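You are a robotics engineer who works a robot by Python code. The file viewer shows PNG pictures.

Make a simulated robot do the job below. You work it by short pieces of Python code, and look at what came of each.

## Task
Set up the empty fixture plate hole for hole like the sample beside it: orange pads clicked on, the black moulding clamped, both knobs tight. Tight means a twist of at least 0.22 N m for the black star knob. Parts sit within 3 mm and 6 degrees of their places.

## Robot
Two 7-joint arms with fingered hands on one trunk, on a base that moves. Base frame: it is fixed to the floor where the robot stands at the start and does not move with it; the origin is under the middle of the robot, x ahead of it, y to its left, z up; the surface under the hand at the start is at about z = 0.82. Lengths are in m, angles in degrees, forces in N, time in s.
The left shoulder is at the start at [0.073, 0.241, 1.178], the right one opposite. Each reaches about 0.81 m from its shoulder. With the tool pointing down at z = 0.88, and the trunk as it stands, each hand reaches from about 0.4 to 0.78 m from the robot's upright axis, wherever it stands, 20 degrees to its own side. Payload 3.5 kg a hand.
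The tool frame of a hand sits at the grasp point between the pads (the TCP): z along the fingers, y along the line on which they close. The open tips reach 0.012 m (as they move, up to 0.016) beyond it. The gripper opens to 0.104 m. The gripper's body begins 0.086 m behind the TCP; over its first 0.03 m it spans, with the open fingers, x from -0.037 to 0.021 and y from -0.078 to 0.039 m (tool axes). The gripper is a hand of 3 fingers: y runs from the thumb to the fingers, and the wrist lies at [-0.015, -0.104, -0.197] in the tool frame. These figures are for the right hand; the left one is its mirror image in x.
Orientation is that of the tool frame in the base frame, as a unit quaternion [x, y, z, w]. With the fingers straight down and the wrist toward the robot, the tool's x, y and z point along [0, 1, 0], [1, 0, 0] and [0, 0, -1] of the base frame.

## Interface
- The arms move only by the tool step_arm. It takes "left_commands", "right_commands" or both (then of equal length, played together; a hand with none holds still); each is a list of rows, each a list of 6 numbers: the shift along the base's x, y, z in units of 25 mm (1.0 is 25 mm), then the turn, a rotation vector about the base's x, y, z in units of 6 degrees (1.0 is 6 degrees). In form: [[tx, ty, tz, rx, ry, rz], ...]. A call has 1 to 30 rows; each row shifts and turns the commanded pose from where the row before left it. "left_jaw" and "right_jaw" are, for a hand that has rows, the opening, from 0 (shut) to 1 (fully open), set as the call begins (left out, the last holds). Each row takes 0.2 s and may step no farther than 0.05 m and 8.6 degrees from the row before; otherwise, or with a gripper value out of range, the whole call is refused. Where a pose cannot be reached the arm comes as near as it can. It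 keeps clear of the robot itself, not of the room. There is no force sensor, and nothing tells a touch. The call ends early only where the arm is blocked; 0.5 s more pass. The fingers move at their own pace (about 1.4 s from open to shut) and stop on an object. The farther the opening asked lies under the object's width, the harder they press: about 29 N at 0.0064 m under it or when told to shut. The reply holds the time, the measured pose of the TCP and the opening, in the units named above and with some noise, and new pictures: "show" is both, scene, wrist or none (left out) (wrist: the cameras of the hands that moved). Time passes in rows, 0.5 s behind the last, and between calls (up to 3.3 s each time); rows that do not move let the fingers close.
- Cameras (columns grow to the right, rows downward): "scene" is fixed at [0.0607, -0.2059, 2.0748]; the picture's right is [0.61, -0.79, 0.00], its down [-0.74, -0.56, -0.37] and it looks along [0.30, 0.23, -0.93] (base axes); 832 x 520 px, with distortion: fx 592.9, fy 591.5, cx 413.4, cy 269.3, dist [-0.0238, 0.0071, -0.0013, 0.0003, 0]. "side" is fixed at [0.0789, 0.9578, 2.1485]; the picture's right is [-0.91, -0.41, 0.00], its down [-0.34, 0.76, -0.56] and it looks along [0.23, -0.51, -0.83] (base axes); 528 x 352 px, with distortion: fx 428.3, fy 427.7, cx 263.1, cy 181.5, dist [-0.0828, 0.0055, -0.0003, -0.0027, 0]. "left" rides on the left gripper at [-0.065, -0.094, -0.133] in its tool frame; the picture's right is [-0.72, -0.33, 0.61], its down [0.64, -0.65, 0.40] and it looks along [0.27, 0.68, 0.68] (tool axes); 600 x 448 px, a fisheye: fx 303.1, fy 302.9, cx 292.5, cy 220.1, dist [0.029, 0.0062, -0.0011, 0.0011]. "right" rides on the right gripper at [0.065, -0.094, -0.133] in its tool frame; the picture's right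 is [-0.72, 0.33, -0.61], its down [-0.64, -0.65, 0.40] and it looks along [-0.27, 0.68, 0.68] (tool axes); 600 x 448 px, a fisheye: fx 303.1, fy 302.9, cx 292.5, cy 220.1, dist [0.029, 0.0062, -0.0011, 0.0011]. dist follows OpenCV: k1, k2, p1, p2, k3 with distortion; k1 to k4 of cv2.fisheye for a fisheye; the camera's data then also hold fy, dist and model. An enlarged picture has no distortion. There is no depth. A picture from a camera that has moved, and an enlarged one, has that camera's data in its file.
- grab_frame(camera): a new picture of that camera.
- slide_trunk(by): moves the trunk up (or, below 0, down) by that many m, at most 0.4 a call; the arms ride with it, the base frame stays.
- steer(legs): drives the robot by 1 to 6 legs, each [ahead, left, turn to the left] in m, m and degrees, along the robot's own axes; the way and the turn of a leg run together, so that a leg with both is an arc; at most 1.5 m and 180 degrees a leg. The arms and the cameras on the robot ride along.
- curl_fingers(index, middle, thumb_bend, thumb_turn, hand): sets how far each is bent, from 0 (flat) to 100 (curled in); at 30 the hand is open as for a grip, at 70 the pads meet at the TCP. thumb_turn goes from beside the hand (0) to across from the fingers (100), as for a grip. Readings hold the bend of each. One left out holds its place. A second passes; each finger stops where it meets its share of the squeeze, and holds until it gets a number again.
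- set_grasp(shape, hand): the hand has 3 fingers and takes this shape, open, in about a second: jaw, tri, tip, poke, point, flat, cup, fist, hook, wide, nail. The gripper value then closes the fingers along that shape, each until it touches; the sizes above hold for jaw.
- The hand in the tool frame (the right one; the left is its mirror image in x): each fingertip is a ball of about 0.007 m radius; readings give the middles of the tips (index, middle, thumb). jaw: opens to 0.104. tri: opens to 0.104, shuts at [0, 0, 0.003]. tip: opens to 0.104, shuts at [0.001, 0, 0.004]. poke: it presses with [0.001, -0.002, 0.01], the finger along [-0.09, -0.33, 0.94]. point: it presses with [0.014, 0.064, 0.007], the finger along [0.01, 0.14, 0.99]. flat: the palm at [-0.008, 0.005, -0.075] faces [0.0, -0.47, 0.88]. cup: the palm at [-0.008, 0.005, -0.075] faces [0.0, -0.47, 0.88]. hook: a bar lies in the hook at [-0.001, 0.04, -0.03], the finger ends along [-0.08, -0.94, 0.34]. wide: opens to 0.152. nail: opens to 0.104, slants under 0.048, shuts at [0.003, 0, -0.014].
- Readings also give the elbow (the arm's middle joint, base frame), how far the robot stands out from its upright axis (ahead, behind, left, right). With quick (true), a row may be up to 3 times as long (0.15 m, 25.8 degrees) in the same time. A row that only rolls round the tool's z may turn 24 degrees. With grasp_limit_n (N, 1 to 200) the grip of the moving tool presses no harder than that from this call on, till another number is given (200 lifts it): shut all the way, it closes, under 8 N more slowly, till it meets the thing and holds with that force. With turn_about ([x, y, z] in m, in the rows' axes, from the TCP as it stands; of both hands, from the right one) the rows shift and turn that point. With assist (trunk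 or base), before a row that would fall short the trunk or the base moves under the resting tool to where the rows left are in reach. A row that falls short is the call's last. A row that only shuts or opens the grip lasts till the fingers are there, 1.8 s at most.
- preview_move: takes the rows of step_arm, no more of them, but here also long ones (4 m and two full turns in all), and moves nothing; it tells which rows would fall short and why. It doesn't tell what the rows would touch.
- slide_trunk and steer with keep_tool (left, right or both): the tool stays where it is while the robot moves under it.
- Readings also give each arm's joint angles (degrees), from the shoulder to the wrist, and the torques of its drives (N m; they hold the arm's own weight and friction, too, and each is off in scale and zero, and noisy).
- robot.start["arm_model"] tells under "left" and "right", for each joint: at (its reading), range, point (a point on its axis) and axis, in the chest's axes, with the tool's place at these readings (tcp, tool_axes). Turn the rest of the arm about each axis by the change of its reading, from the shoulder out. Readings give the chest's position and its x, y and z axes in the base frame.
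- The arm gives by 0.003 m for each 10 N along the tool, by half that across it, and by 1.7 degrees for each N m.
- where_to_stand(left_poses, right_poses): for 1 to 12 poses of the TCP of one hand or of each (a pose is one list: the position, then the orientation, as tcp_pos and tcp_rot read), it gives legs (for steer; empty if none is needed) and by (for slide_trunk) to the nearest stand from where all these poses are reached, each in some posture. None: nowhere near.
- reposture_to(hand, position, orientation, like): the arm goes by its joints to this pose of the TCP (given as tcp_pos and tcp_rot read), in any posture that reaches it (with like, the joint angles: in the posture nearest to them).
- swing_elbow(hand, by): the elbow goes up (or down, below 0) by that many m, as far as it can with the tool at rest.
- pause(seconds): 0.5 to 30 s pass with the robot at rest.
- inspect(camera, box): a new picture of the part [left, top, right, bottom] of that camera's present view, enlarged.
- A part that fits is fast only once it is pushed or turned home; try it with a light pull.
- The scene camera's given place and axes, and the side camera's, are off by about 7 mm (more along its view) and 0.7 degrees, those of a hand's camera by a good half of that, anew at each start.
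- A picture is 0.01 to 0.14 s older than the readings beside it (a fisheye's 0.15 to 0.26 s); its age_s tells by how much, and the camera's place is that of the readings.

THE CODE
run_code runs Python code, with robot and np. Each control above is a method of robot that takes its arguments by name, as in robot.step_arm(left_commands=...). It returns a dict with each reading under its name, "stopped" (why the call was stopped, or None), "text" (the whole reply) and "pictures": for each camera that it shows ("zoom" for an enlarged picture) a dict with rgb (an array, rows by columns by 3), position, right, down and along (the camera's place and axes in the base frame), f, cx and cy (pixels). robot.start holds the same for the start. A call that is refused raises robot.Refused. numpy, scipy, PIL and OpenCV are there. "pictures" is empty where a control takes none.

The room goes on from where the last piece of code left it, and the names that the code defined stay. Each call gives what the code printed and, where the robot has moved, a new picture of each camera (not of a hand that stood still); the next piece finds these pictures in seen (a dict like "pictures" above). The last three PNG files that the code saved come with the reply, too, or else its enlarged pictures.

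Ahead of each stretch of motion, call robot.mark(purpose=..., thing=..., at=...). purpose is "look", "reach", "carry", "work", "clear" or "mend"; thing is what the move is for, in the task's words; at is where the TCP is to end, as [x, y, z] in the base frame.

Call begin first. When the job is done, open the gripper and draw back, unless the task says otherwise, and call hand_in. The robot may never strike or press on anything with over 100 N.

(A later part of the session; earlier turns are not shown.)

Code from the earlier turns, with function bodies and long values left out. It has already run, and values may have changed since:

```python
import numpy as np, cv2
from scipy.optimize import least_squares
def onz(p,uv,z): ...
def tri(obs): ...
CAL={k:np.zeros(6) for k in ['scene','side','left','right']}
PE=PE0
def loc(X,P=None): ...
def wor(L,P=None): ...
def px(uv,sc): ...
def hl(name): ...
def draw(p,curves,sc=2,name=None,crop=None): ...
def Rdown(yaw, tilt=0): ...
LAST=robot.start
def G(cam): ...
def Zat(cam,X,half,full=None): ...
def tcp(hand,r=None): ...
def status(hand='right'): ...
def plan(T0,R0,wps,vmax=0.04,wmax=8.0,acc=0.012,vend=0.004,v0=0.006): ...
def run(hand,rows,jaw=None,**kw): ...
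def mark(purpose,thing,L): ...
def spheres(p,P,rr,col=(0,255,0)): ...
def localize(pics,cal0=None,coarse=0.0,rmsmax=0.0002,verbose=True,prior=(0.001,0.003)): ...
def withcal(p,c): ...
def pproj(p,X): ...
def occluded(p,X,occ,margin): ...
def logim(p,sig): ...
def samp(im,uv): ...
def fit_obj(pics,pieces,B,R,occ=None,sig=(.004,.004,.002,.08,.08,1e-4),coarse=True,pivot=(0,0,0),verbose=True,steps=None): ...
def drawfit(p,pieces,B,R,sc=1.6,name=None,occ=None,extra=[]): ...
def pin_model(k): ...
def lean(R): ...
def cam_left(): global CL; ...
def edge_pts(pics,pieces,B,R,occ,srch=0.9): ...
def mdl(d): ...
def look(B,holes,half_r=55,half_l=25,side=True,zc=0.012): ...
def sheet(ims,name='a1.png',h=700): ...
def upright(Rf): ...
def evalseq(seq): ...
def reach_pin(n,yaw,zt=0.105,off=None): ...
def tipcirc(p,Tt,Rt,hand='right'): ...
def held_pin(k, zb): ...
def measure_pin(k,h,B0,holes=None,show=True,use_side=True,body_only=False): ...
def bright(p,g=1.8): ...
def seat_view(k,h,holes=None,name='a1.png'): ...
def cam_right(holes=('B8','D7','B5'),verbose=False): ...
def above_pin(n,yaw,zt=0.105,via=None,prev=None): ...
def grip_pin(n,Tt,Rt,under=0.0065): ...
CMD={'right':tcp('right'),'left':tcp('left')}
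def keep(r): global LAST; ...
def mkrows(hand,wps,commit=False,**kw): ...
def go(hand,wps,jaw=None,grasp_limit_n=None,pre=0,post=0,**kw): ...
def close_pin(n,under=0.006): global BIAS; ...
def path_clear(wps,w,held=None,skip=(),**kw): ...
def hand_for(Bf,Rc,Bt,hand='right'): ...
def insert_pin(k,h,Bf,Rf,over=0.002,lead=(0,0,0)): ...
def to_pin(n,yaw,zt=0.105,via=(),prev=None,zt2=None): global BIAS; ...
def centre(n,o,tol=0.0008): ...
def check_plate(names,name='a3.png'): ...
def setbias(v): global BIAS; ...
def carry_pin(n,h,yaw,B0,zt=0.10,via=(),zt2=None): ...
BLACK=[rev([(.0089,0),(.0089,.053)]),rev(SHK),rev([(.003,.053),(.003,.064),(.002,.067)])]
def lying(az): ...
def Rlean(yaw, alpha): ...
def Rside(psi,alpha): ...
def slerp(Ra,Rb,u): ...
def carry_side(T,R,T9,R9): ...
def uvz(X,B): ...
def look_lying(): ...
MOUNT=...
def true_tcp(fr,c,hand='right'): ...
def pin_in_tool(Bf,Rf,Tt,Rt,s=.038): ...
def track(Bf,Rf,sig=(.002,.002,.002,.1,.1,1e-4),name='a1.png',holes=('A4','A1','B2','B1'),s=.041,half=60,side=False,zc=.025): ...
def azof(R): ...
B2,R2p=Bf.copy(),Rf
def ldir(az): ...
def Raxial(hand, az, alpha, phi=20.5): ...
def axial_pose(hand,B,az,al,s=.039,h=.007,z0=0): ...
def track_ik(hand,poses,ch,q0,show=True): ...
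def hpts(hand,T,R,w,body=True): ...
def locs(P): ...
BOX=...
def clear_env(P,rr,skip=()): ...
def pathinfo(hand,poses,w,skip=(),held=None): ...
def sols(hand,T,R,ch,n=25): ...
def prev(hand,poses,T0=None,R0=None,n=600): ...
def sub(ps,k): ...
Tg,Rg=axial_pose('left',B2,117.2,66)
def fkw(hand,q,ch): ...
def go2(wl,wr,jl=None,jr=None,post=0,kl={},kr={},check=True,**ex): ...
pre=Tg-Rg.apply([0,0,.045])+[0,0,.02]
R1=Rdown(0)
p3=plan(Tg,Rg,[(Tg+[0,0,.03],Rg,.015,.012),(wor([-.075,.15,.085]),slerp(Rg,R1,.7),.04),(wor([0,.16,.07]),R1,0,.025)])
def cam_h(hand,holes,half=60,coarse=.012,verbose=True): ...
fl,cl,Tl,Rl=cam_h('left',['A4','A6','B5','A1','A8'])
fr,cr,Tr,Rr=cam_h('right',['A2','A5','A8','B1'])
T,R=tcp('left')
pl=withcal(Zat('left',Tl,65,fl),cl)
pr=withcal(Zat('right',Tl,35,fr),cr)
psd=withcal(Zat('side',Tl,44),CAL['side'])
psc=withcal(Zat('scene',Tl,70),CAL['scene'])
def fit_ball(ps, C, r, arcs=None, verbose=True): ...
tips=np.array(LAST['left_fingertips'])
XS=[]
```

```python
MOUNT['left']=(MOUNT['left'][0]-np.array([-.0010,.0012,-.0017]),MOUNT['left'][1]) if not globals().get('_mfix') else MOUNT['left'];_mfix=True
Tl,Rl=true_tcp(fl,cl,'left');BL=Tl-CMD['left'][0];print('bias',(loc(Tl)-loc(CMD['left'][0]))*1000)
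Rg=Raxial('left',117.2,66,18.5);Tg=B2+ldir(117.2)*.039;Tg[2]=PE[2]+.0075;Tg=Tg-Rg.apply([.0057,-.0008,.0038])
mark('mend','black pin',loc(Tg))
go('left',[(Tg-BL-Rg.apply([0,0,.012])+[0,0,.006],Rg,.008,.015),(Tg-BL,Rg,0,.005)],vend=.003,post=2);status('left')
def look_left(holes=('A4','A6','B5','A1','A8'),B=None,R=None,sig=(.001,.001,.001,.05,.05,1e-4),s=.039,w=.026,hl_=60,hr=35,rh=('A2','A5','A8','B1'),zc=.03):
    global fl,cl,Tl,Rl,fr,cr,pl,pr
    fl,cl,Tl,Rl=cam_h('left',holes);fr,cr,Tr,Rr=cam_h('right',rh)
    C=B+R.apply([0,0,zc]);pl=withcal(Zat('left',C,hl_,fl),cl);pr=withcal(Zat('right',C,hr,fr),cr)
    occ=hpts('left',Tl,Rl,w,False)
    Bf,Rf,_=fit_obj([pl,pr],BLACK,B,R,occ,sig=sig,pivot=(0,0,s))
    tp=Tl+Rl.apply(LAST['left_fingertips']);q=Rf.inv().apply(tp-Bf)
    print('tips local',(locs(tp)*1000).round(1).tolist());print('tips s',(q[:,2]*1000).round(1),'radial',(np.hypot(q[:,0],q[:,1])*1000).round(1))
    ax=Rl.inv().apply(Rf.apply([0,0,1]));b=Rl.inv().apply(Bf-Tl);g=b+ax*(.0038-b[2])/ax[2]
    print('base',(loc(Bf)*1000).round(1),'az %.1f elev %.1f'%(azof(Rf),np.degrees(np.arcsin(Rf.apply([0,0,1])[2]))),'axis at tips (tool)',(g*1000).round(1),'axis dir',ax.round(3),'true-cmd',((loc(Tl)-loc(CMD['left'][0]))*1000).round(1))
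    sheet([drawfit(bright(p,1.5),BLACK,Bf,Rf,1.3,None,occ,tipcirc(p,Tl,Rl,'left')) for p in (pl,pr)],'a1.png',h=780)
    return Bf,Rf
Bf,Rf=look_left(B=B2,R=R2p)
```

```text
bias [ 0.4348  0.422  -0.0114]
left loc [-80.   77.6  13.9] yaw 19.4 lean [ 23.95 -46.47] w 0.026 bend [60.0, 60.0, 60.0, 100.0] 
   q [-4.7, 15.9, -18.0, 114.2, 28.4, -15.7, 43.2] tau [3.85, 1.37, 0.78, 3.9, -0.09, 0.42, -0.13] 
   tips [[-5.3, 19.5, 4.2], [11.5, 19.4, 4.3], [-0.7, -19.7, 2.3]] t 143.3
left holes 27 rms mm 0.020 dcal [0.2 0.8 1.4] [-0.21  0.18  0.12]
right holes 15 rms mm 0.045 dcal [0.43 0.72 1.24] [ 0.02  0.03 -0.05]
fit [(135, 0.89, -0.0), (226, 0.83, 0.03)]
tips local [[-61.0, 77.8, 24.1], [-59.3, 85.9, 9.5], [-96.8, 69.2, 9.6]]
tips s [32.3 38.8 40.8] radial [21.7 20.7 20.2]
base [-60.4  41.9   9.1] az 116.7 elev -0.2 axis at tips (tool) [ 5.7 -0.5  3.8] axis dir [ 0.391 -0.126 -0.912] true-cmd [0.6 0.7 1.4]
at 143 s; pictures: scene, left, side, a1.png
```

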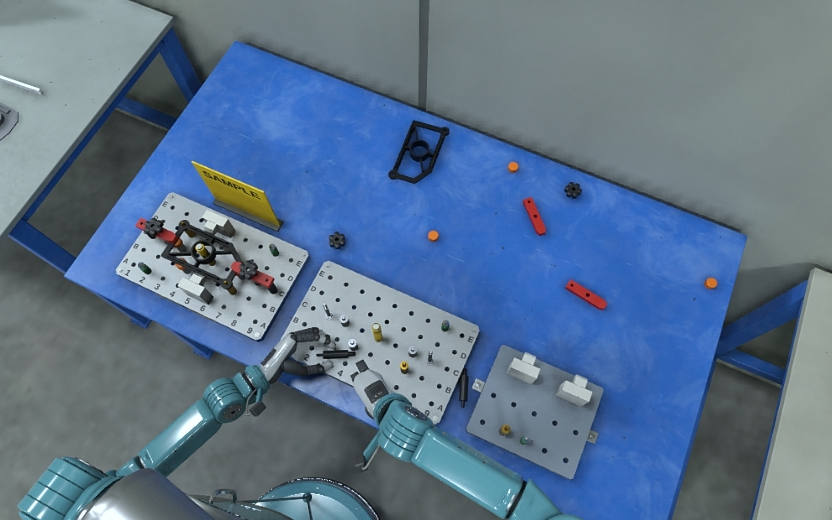

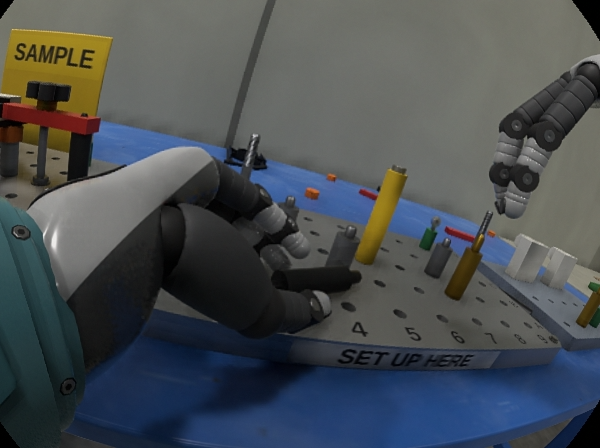

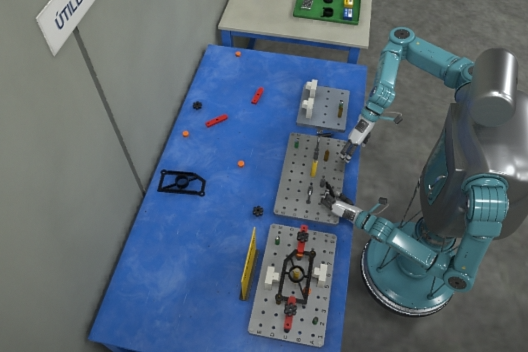

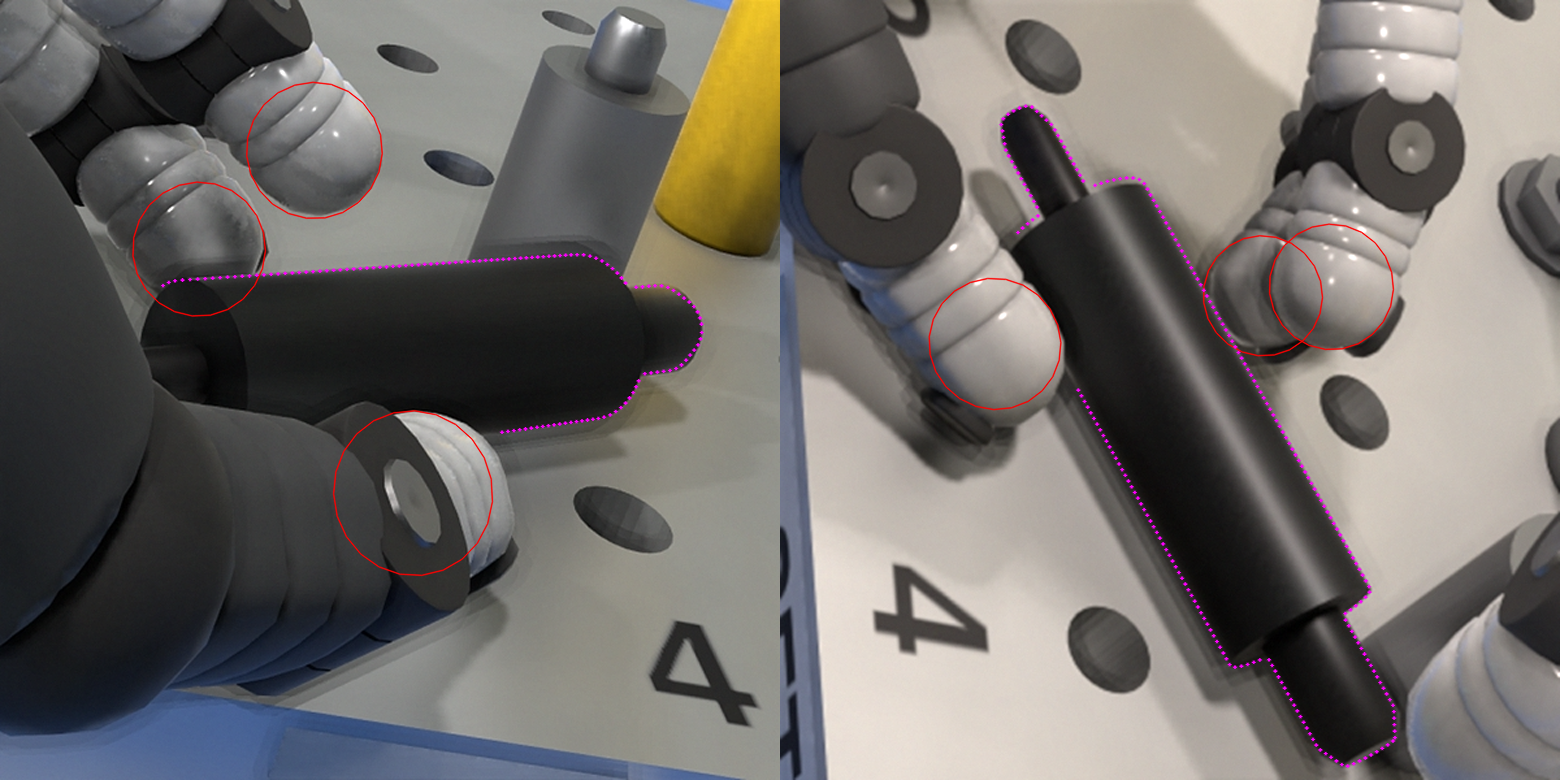

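```python
T,R=CMD['left'];go('left',[(T-[0,0,.0012],R)])
run('left',[[0.]*6],jaw=.0115/.104);status('left')
Bf,Rf=look_left(B=Bf,R=Rf,w=.014,sig=(.0015,.0015,.0015,.1,.1,1e-4))
```

```text
left loc [-80.   76.3  14.6] yaw 19.5 lean [ 24.07 -46.53] w 0.0152 bend [69.0, 65.0, 63.0, 100.0] 
   q [-4.7, 16.0, -18.1, 114.0, 28.4, -15.2, 43.1] tau [2.36, 2.01, 1.22, 3.07, -0.15, 0.1, -0.16] 
   tips [[-6.2, 10.2, 3.9], [11.2, 14.3, 2.9], [-0.1, -11.6, 1.7]] t 145.1
left holes 29 rms mm 0.024 dcal [ 0.83 -0.01  0.04] [-0.46  0.25  0.03]
right holes 16 rms mm 0.041 dcal [0.26 0.6  1.22] [ 0.01  0.07 -0.06]
fit [(124, 0.75, -0.01), (210, 0.91, 0.03)]
tips local [[-69.4, 74.2, 21.0], [-64.2, 84.8, 7.5], [-89.4, 72.1, 10.2]]
tips s [33.  40.4 39.7] radial [14.1 16.2 12.1]
base [-61.5  41.4   8.9] az 115.4 elev -0.3 axis at tips (tool) [ 4.4 -0.5  3.8] axis dir [ 0.4   -0.104 -0.911] true-cmd [0.9 0.2 1.2]
at 145 s; pictures: scene, left, side, a1.png
```

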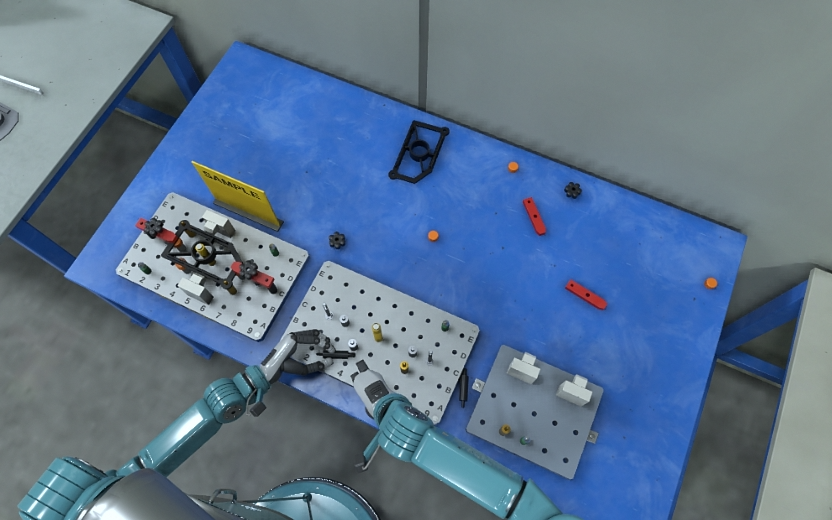

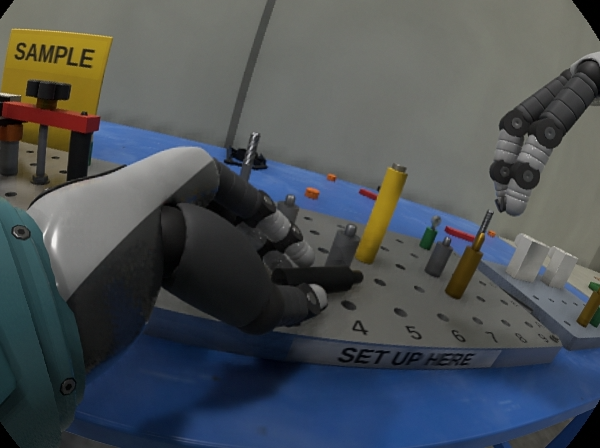

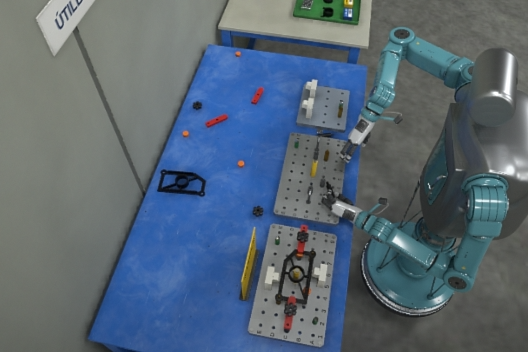

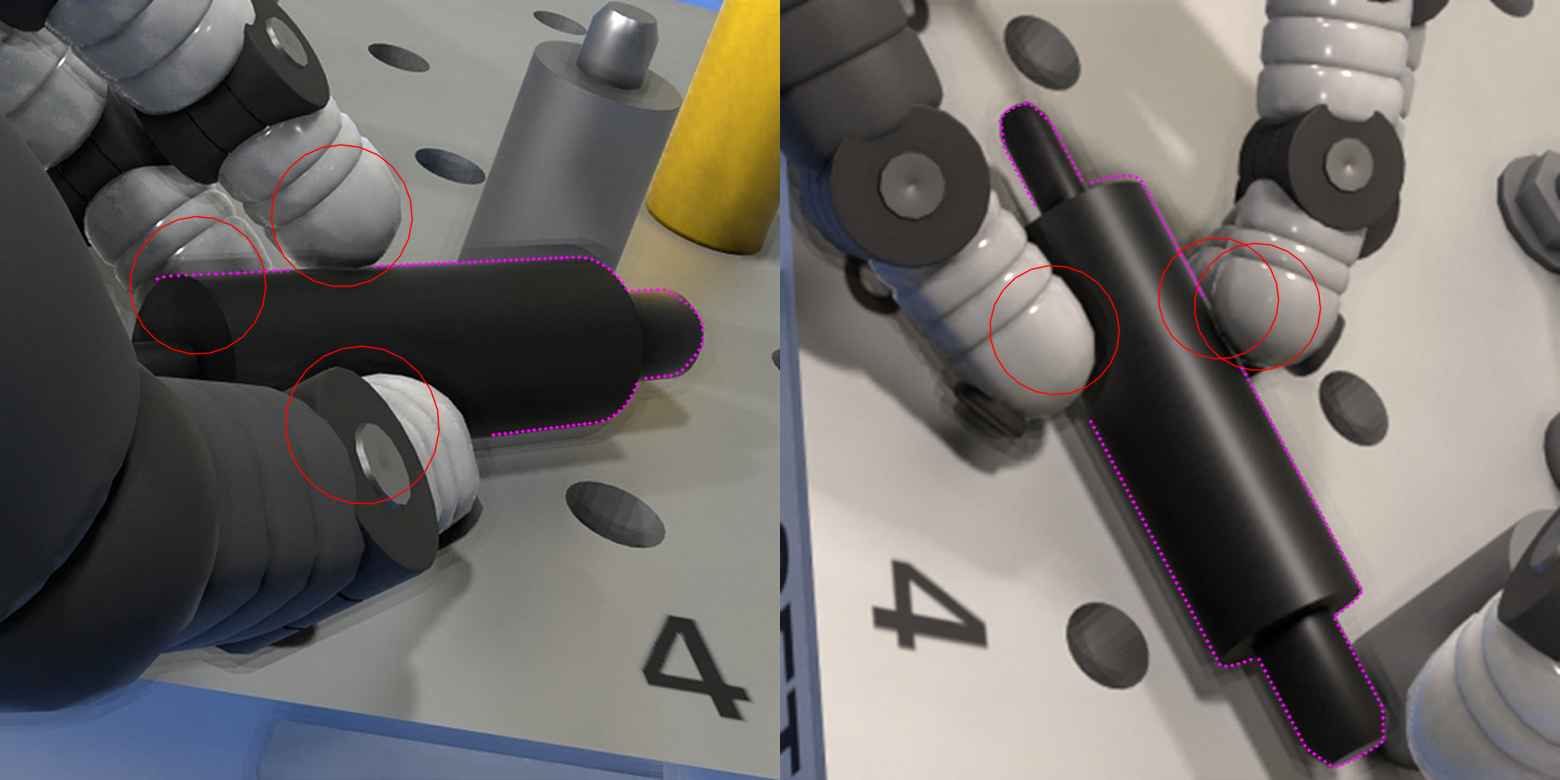

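```python
r=robot.grab_frame(camera='left');print({k:r[k] for k in r if k.startswith('left_') or k=='clock'})
if 'left_fingertips' in r: keep(r)
Bf,Rf=look_left(B=Bf,R=Rf,w=.014,sig=(.0015,.0015,.0015,.1,.1,1e-4),hl_=50,hr=25,zc=.038)
```

```text
{}
left holes 29 rms mm 0.023 dcal [ 0.83 -0.01  0.04] [-0.46  0.25  0.03]
right holes 16 rms mm 0.041 dcal [0.26 0.61 1.23] [ 0.01  0.07 -0.06]
fit [(97, 0.85, -0.01), (188, 0.92, 0.04)]
tips local [[-69.4, 74.2, 21.0], [-64.2, 84.8, 7.5], [-89.4, 72.1, 10.2]]
tips s [33.  40.3 39.8] radial [14.1 16.3 12. ]
base [-61.4  41.4   8.9] az 115.7 elev -0.2 axis at tips (tool) [ 4.3 -0.6  3.8] axis dir [ 0.396 -0.108 -0.912] true-cmd [0.9 0.2 1.2]
at 145 s; pictures: a1.png
```

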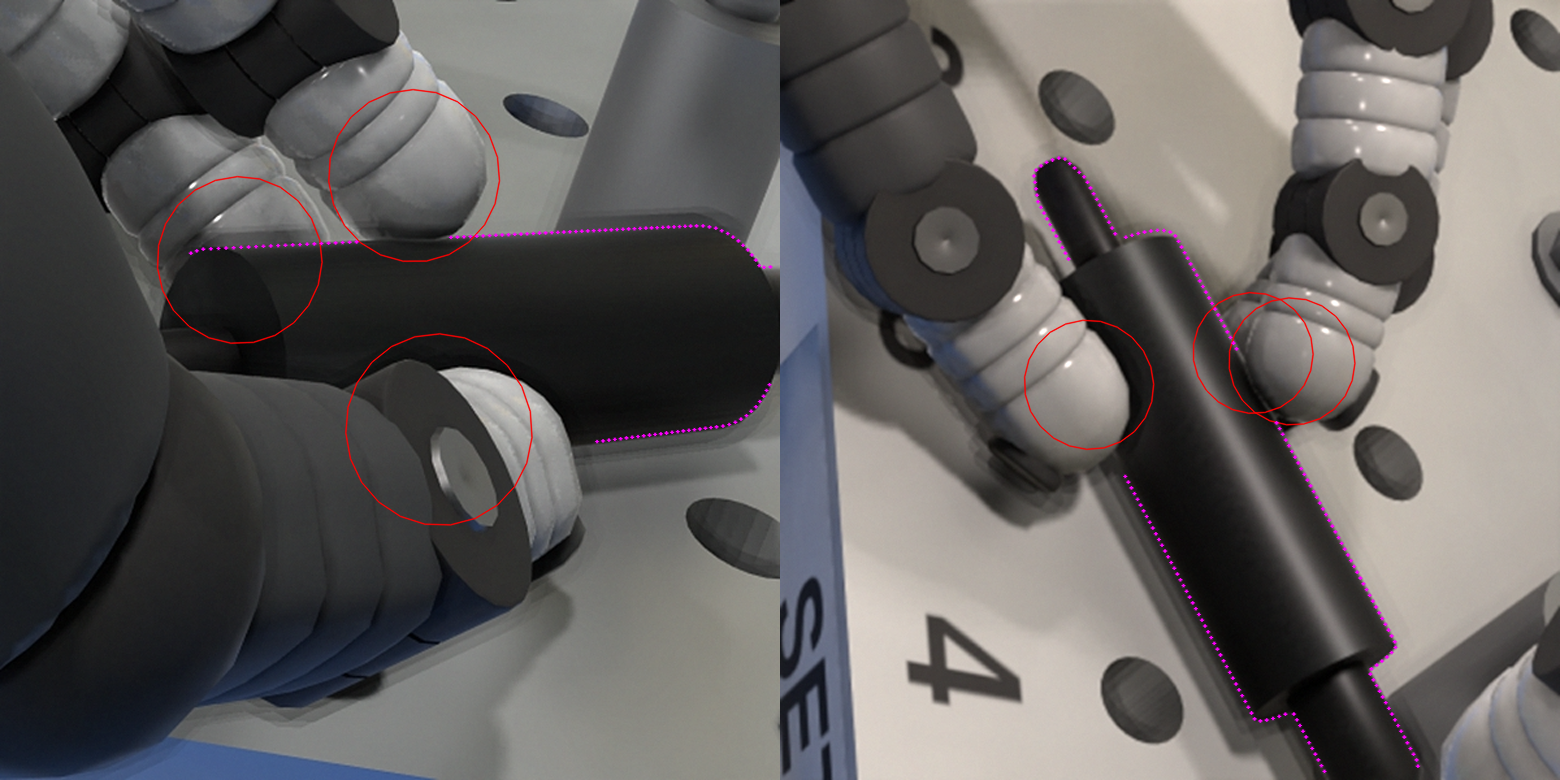

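```python
for n,a,b,r in [('index',(403,163),(530,362),.0068),('thumb',(478,480),(285,405),.0077)]:
    X,res=tri([(pl,px(a,1.3)),(pr,px(b,1.3))]);d=X-Bf
    print(n,(loc(X)*1000).round(1),np.round(np.array(res)*1000,1),'s %.1f u %.1f v %.1f'%(d@ldir(115.6)*1000,d@ldir(25.6)*1000,d[2]*1000),'tool',(Rl.inv().apply(X-Tl)*1000).round(1))
psd=withcal(Zat('side',Tl,44),CAL['side']);psc=withcal(Zat('scene',Tl,70),CAL['scene'])
ims=[]
for p in (psd,psc):
    im=draw(bright(p,1.2),tipcirc(p,Tl,Rl,'left'),4);u=(pproj(p,Tl)*4).astype(int);ims.append(im[u[1]-350:u[1]+350,u[0]-350:u[0]+350])
sheet(ims,'a2.png',h=700)
```

```text
index [-66.9  74.7  20.8] [0.2 0.2] s 32.4 u 9.4 v 12.0 tool [-5.6 12.6  4.6]
thumb [-92.3  69.1   8.9] [0.5 0.5] s 38.4 u -15.9 v 0.0 tool [ -0.7 -15.6   3.4]
at 145 s; pictures: a2.png
```

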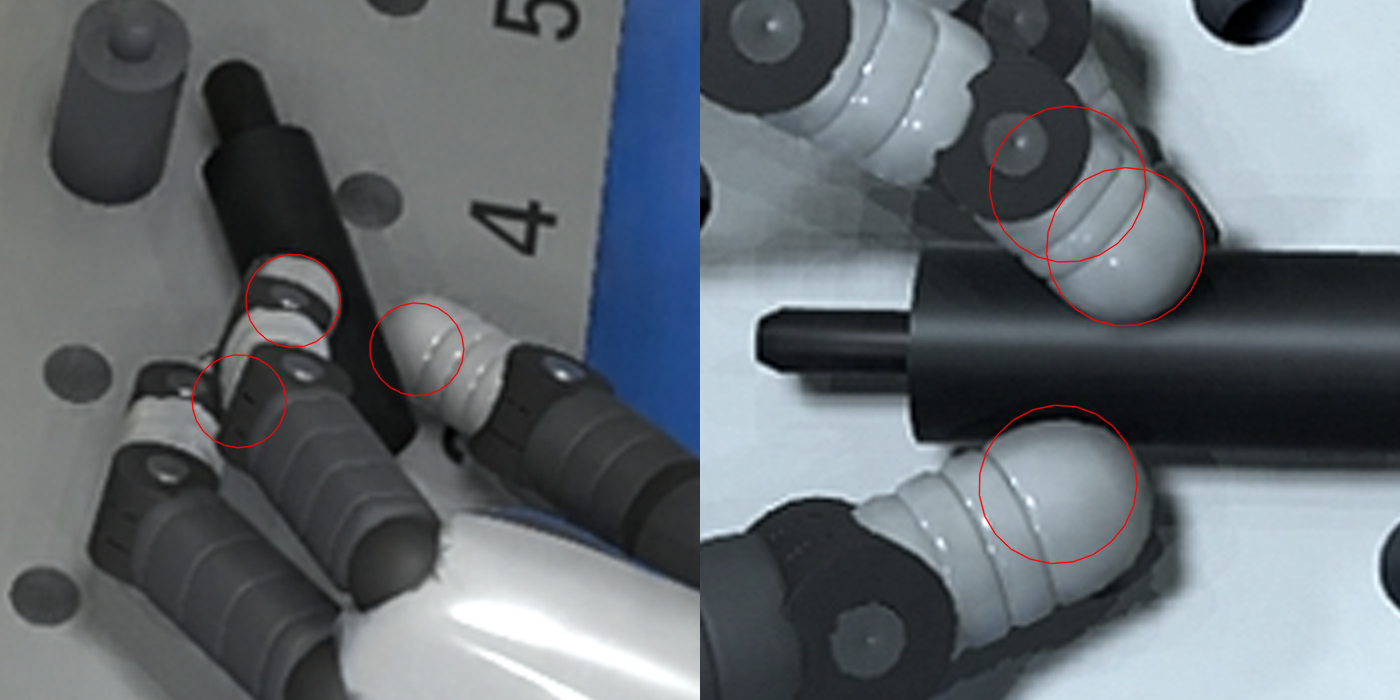

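```python
keep(robot.pause(seconds=0.5));status('left')
Bf,Rf=look_left(B=Bf,R=Rf,w=.014,sig=(.0015,.0015,.0015,.1,.1,1e-4),hl_=50,hr=25,zc=.038)
```

```text
left loc [-80.1  78.6  14.9] yaw 19.6 lean [ 24.2  -46.56] w 0.0118 bend [70.0, 65.0, 65.0, 100.0] 
   q [-4.7, 16.1, -18.1, 114.0, 28.5, -15.0, 43.2] tau [2.13, 2.89, 0.71, 2.51, -0.13, -0.28, -0.23] 
   tips [[-6.5, 8.4, 2.9], [11.1, 13.4, 4.3], [-0.5, -10.0, 0.2]] t 145.6
left holes 28 rms mm 0.029 dcal [2.5  1.37 0.34] [-0.35  0.14  0.02]
right holes 16 rms mm 0.047 dcal [0.26 0.55 1.19] [ 0.    0.07 -0.07]
fit [(93, 0.93, -0.03), (179, 0.89, 0.06)]
tips local [[-71.5, 74.4, 22.0], [-64.5, 83.5, 7.6], [-88.6, 73.7, 12.5]]
tips s [34.3 40.1 39.7] radial [13.4 12.9 13.6]
base [-62.   41.4   8.8] az 111.2 elev 0.2 axis at tips (tool) [5.8 1.6 3.8] axis dir [ 0.411 -0.03  -0.911] true-cmd [0.8 0.3 2. ]
at 146 s; pictures: scene, left, side, a1.png
```

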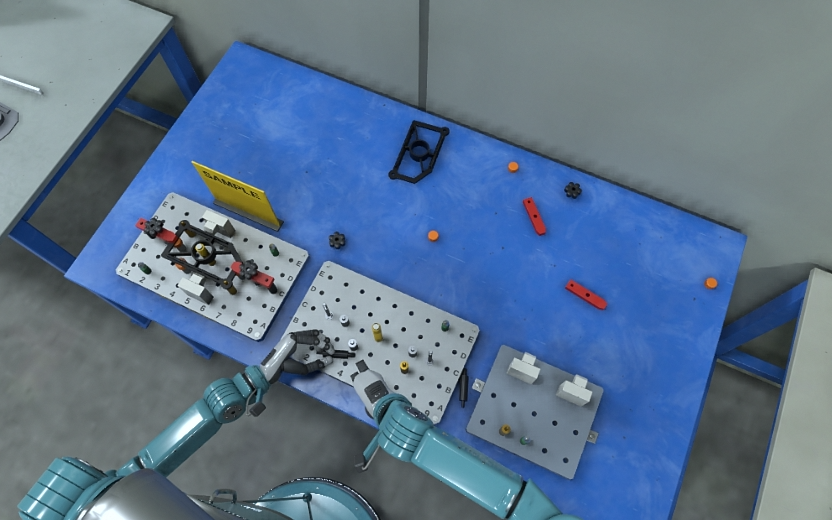

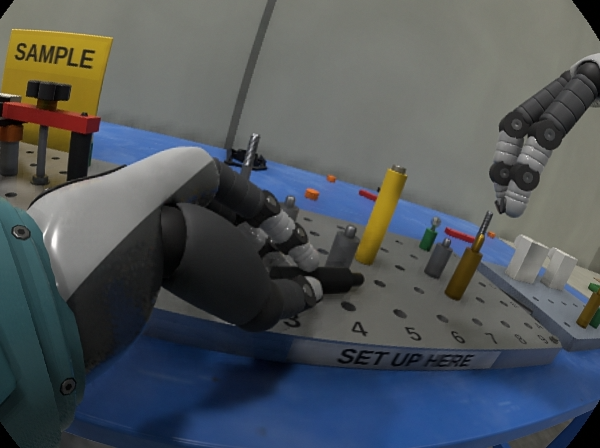

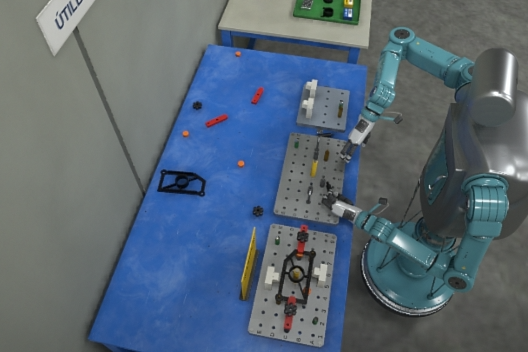

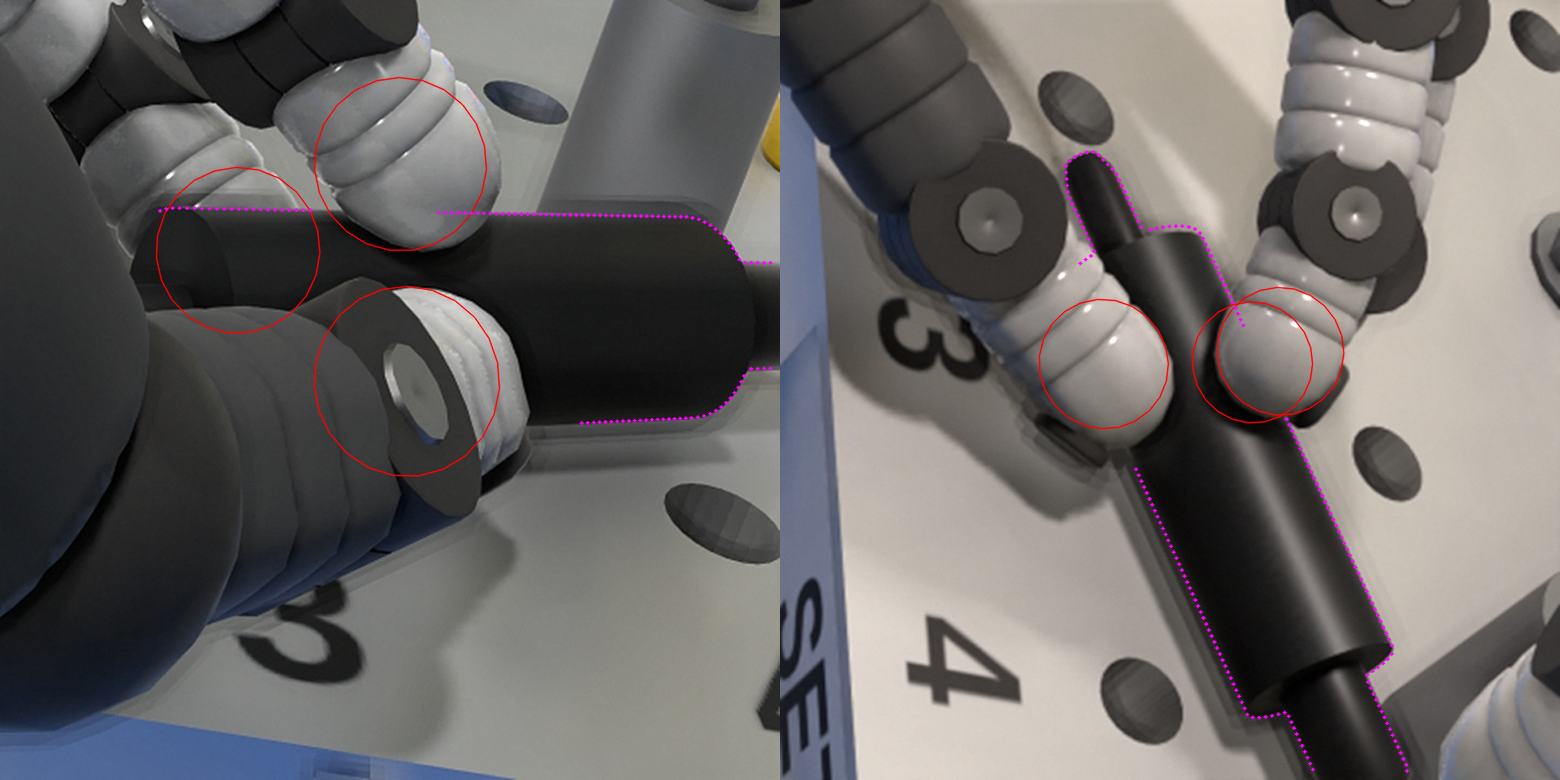

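```python
p1=withcal(Zat('right',wor([-.11,.06,0]),45,fr),cr);p2=withcal(Zat('left',wor([-.125,.0,-.01]),110,fl),cl)
cv=[np.array([wor([-.11,b,0]) for b in np.linspace(-.18,.18,30)]),(np.array([wor([-.167,b,-.02]) for b in np.linspace(-.4,.3,30)]),(0,255,0))]
p3=withcal(Zat('right',wor([-.14,-.1,-.02]),80,fr),cr)
sheet([draw(bright(p,1.3),cv,1) for p in (p1,p2,p3)],'a1.png',h=600)
```

```text
at 146 s; pictures: a1.png
```

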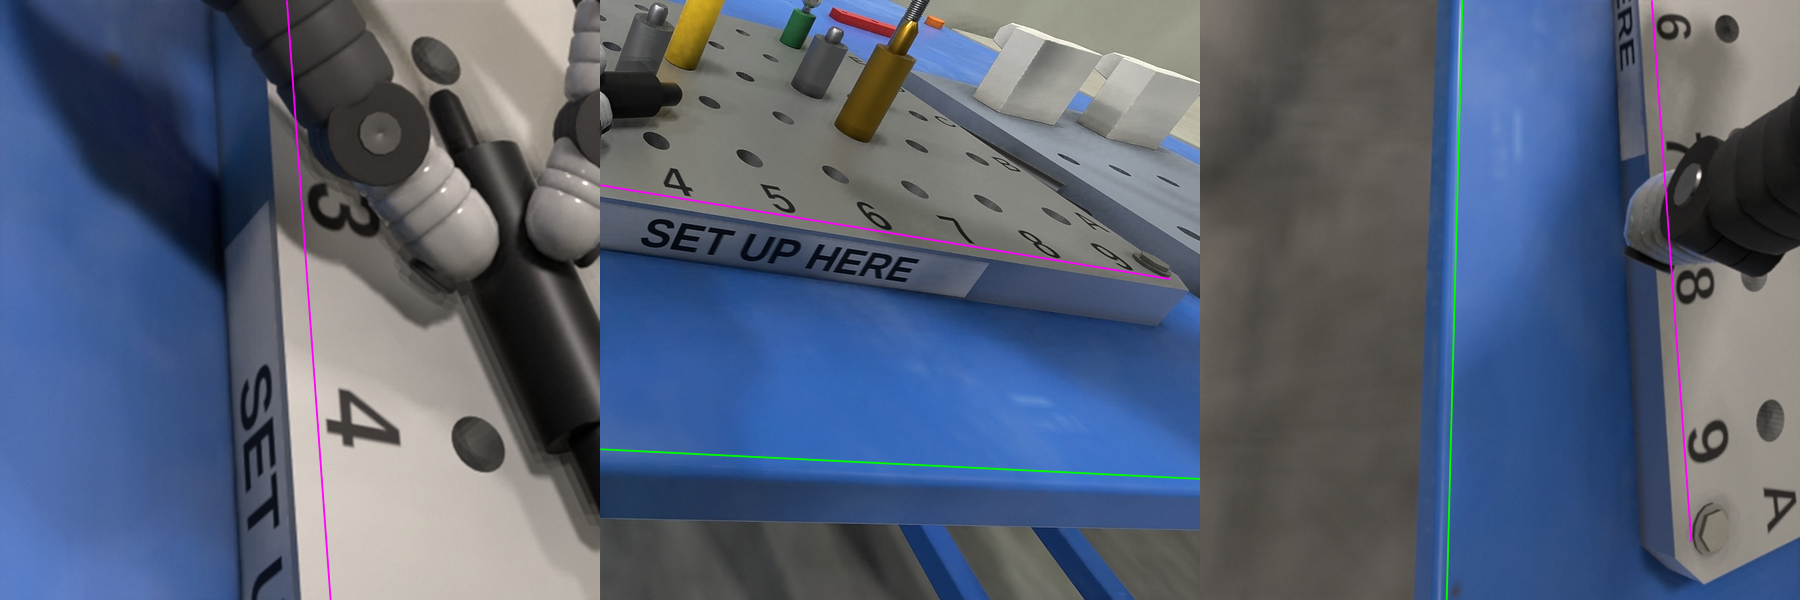

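```python
for p,uv,z in [(p1,(268,120),0),(p1,(298,590),0),(p2,(992-600,262),0),(p2,(10,198),0),(p3,(1640-1200,60),0),(p3,(1672-1200,520),0),(p3,(1458-1200,60),-.02),(p3,(1441-1200,560),-.02),(p2,(100,460),-.02),(p2,(550,483),-.02),(p2,(300,523),-.045)]:
    print((loc(np.ravel(onz(p,np.array(uv,float),PE[2]+z)))*1000).round(1))
```

```text
[-115.1   95.1    0. ]
[-115.3    8.8    0. ]
[-116.6  -78.7    0. ]
[-115.1   66.3    0. ]
[-115.8  -50.8    0. ]
[-115.2 -173.8    0. ]
[-167.7  -45.5  -20. ]
[-168.5 -168.5  -20. ]
[-168.1   50.3  -20. ]
[-168.6  -86.   -20. ]
[-166.5  -19.6  -45. ]
at 146 s; pictures: none, as the robot has not moved
```

```python
BOX['plate']=(-.1152,.1152,-.19,.19,-.02,0);BOX['table']=(-.1695,.6,-.72,.72,-.046,-.02)
def dl(a,b,z): return wor([a,b,z])-wor([0,0,0])
T,R=CMD['left'];mark('mend','black pin',loc(T+dl(-.031,0,.0015)))
go('left',[(T+dl(-.004,0,.0013),R,.002,.008),(T+dl(-.031,0,.0015),R,0,.009)],v0=.004,post=1);status('left')
Bf,Rf=look_left(B=Bf+dl(-.029,0,0),R=lying(114),w=.012,sig=(.004,.004,.001,.15,.03,1e-4),hl_=60,hr=35,holes=('A4','A6','B5','A7','A8'),rh=('B3','A5','A8','B1'))
```

```text
left loc [-112.5   76.3   16.5] yaw 19.5 lean [ 24.17 -46.45] w 0.0113 bend [70.0, 64.0, 65.0, 100.0] 
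   q [-10.8, 16.1, -17.5, 118.8, 27.0, -14.5, 42.5] tau [1.41, 2.72, 0.69, 3.0, -0.07, 0.04, -0.13] 
   tips [[-6.2, 8.8, 3.0], [11.1, 13.4, 4.3], [-1.1, -13.0, 1.4]] t 147.1
left holes 35 rms mm 0.038 dcal [ 1.1  -0.2   1.11] [-0.24  0.2   0.06]
right holes 16 rms mm 0.039 dcal [0.4  0.68 1.22] [ 0.02  0.05 -0.06]
fit [(116, 0.8, -0.04), (192, 0.88, 0.04)]
tips local [[-101.8, 74.0, 23.6], [-95.2, 82.9, 9.4], [-121.6, 70.9, 13.4]]
tips s [34.4 39.6 40.1] radial [15.2 13.8 15.9]
base [-90.8  41.2   9. ] az 115.3 elev -0.2 axis at tips (tool) [7.5 0.1 3.8] axis dir [ 0.399 -0.101 -0.911] true-cmd [ 1.1 -0.3  2.3]
at 147 s; pictures: scene, left, side, a1.png
```

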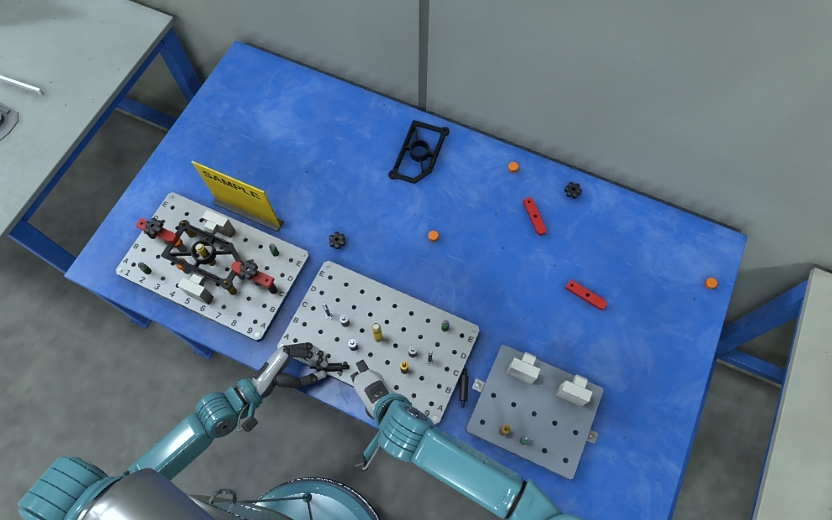

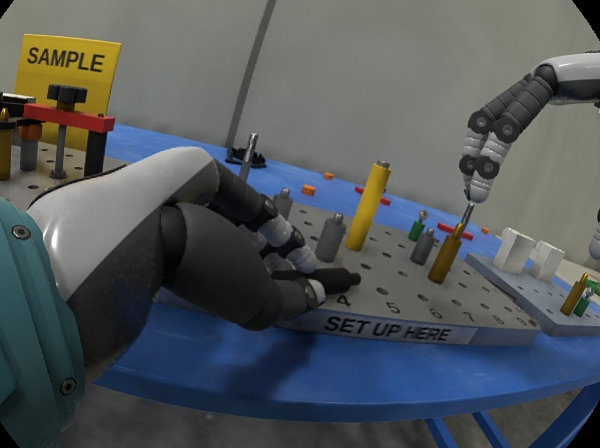

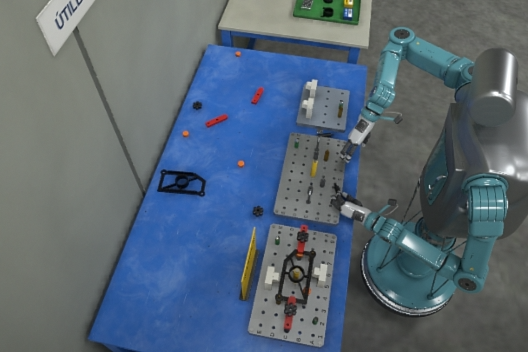

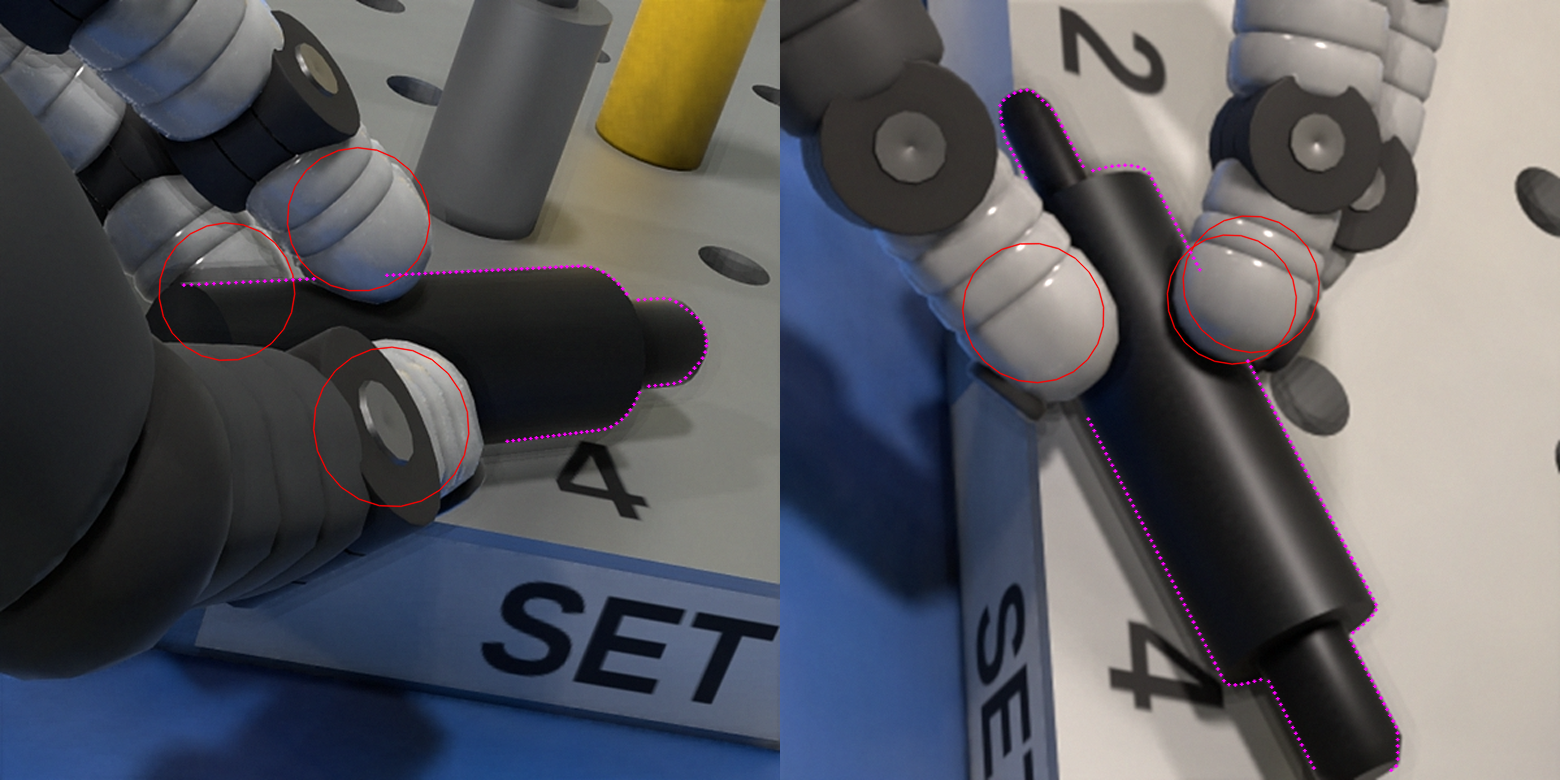

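```python
az=115.3;Rg=Raxial('left',az,70,28);Pp=Bf+ldir(az)*.0415;Pp[2]=PE[2]+.0089
Tg=Pp-Rg.apply([.0023,0,.0038]);BL=dl(.0007,.0004,.0005)
for nm,tp in (('thumb',[-.0005,-.0153,.003]),('mid',[.011,.0135,.004]),('idx',[-.006,.0135,.004]),('thumb open',[-.0005,-.020,.003]),('mid open',[.0115,.0185,.004])):print(nm,(loc(Tg+Rg.apply(tp))*1000).round(1))
P,rr=hpts('left',Tg,Rg,.024);print(clear_env(P[42:],rr[42:]))
wps=[(Tg-BL,Rg,0,.004)]
R1=Rdown(0);p3=plan(Tg,Rg,[(Tg+[0,0,.03],Rg,.015,.012),(wor([-.075,.15,.085]),slerp(Rg,R1,.7),.04),(wor([0,.16,.07]),R1,0,.025)])
if prev('left',plan(*CMD['left'],wps,vmax=.02,wmax=5)+p3):
    mark('mend','black pin',loc(Tg));go('left',wps,jaw=.024/.104,pre=1,post=2,vmax=.02,wmax=5,vend=.003);status('left')
    Bf,Rf=look_left(B=Bf,R=Rf,w=.024,sig=(.003,.003,.001,.1,.03,1e-4),hl_=60,hr=35,holes=('A4','A6','B5','A7','A8'),rh=('B3','A5','A8','B1'))
```

```text
thumb [-122.9   74.5    4.7]
mid [-94.1  85.8   7.6]
idx [-99.2  77.7  21.7]
thumb open [-127.    73.4    2.7]
mid open [-89.7  87.2   9.4]
(np.float64(0.013941346911659484), 'table:0')
every row is in reach
left loc [-112.5   81.5   11.8] yaw 14.9 lean [ 22.94 -48.67] w 0.0268 bend [61.0, 61.0, 60.0, 100.0] 
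   q [-4.9, 29.0, -27.2, 111.5, 31.5, 4.1, 43.1] tau [4.51, 3.62, 2.55, 4.62, 0.05, 0.88, 0.06] 
   tips [[-5.9, 19.0, 3.4], [10.7, 20.3, 3.7], [-0.9, -20.3, 2.9]] t 151.0
left holes 28 rms mm 0.041 dcal [1.76 0.35 0.96] [-0.26  0.14 -0.07]
right holes 15 rms mm 0.034 dcal [0.58 0.97 1.24] [ 0.06  0.02 -0.05]
fit [(130, 0.83, -0.04), (237, 0.75, 0.05)]
tips local [[-95.4, 79.3, 24.9], [-89.3, 87.2, 11.6], [-128.3, 73.1, 3.8]]
tips s [37.1 41.5 46.1] radial [19.6 20.  22. ]
base [-88.6  41.3   8.6] az 116.4 elev -0.1 axis at tips (tool) [4.3 1.3 3.8] axis dir [ 0.295 -0.181 -0.938] true-cmd [-0.1  0.2  1.3]
at 151 s; pictures: scene, left, side, a1.png
```

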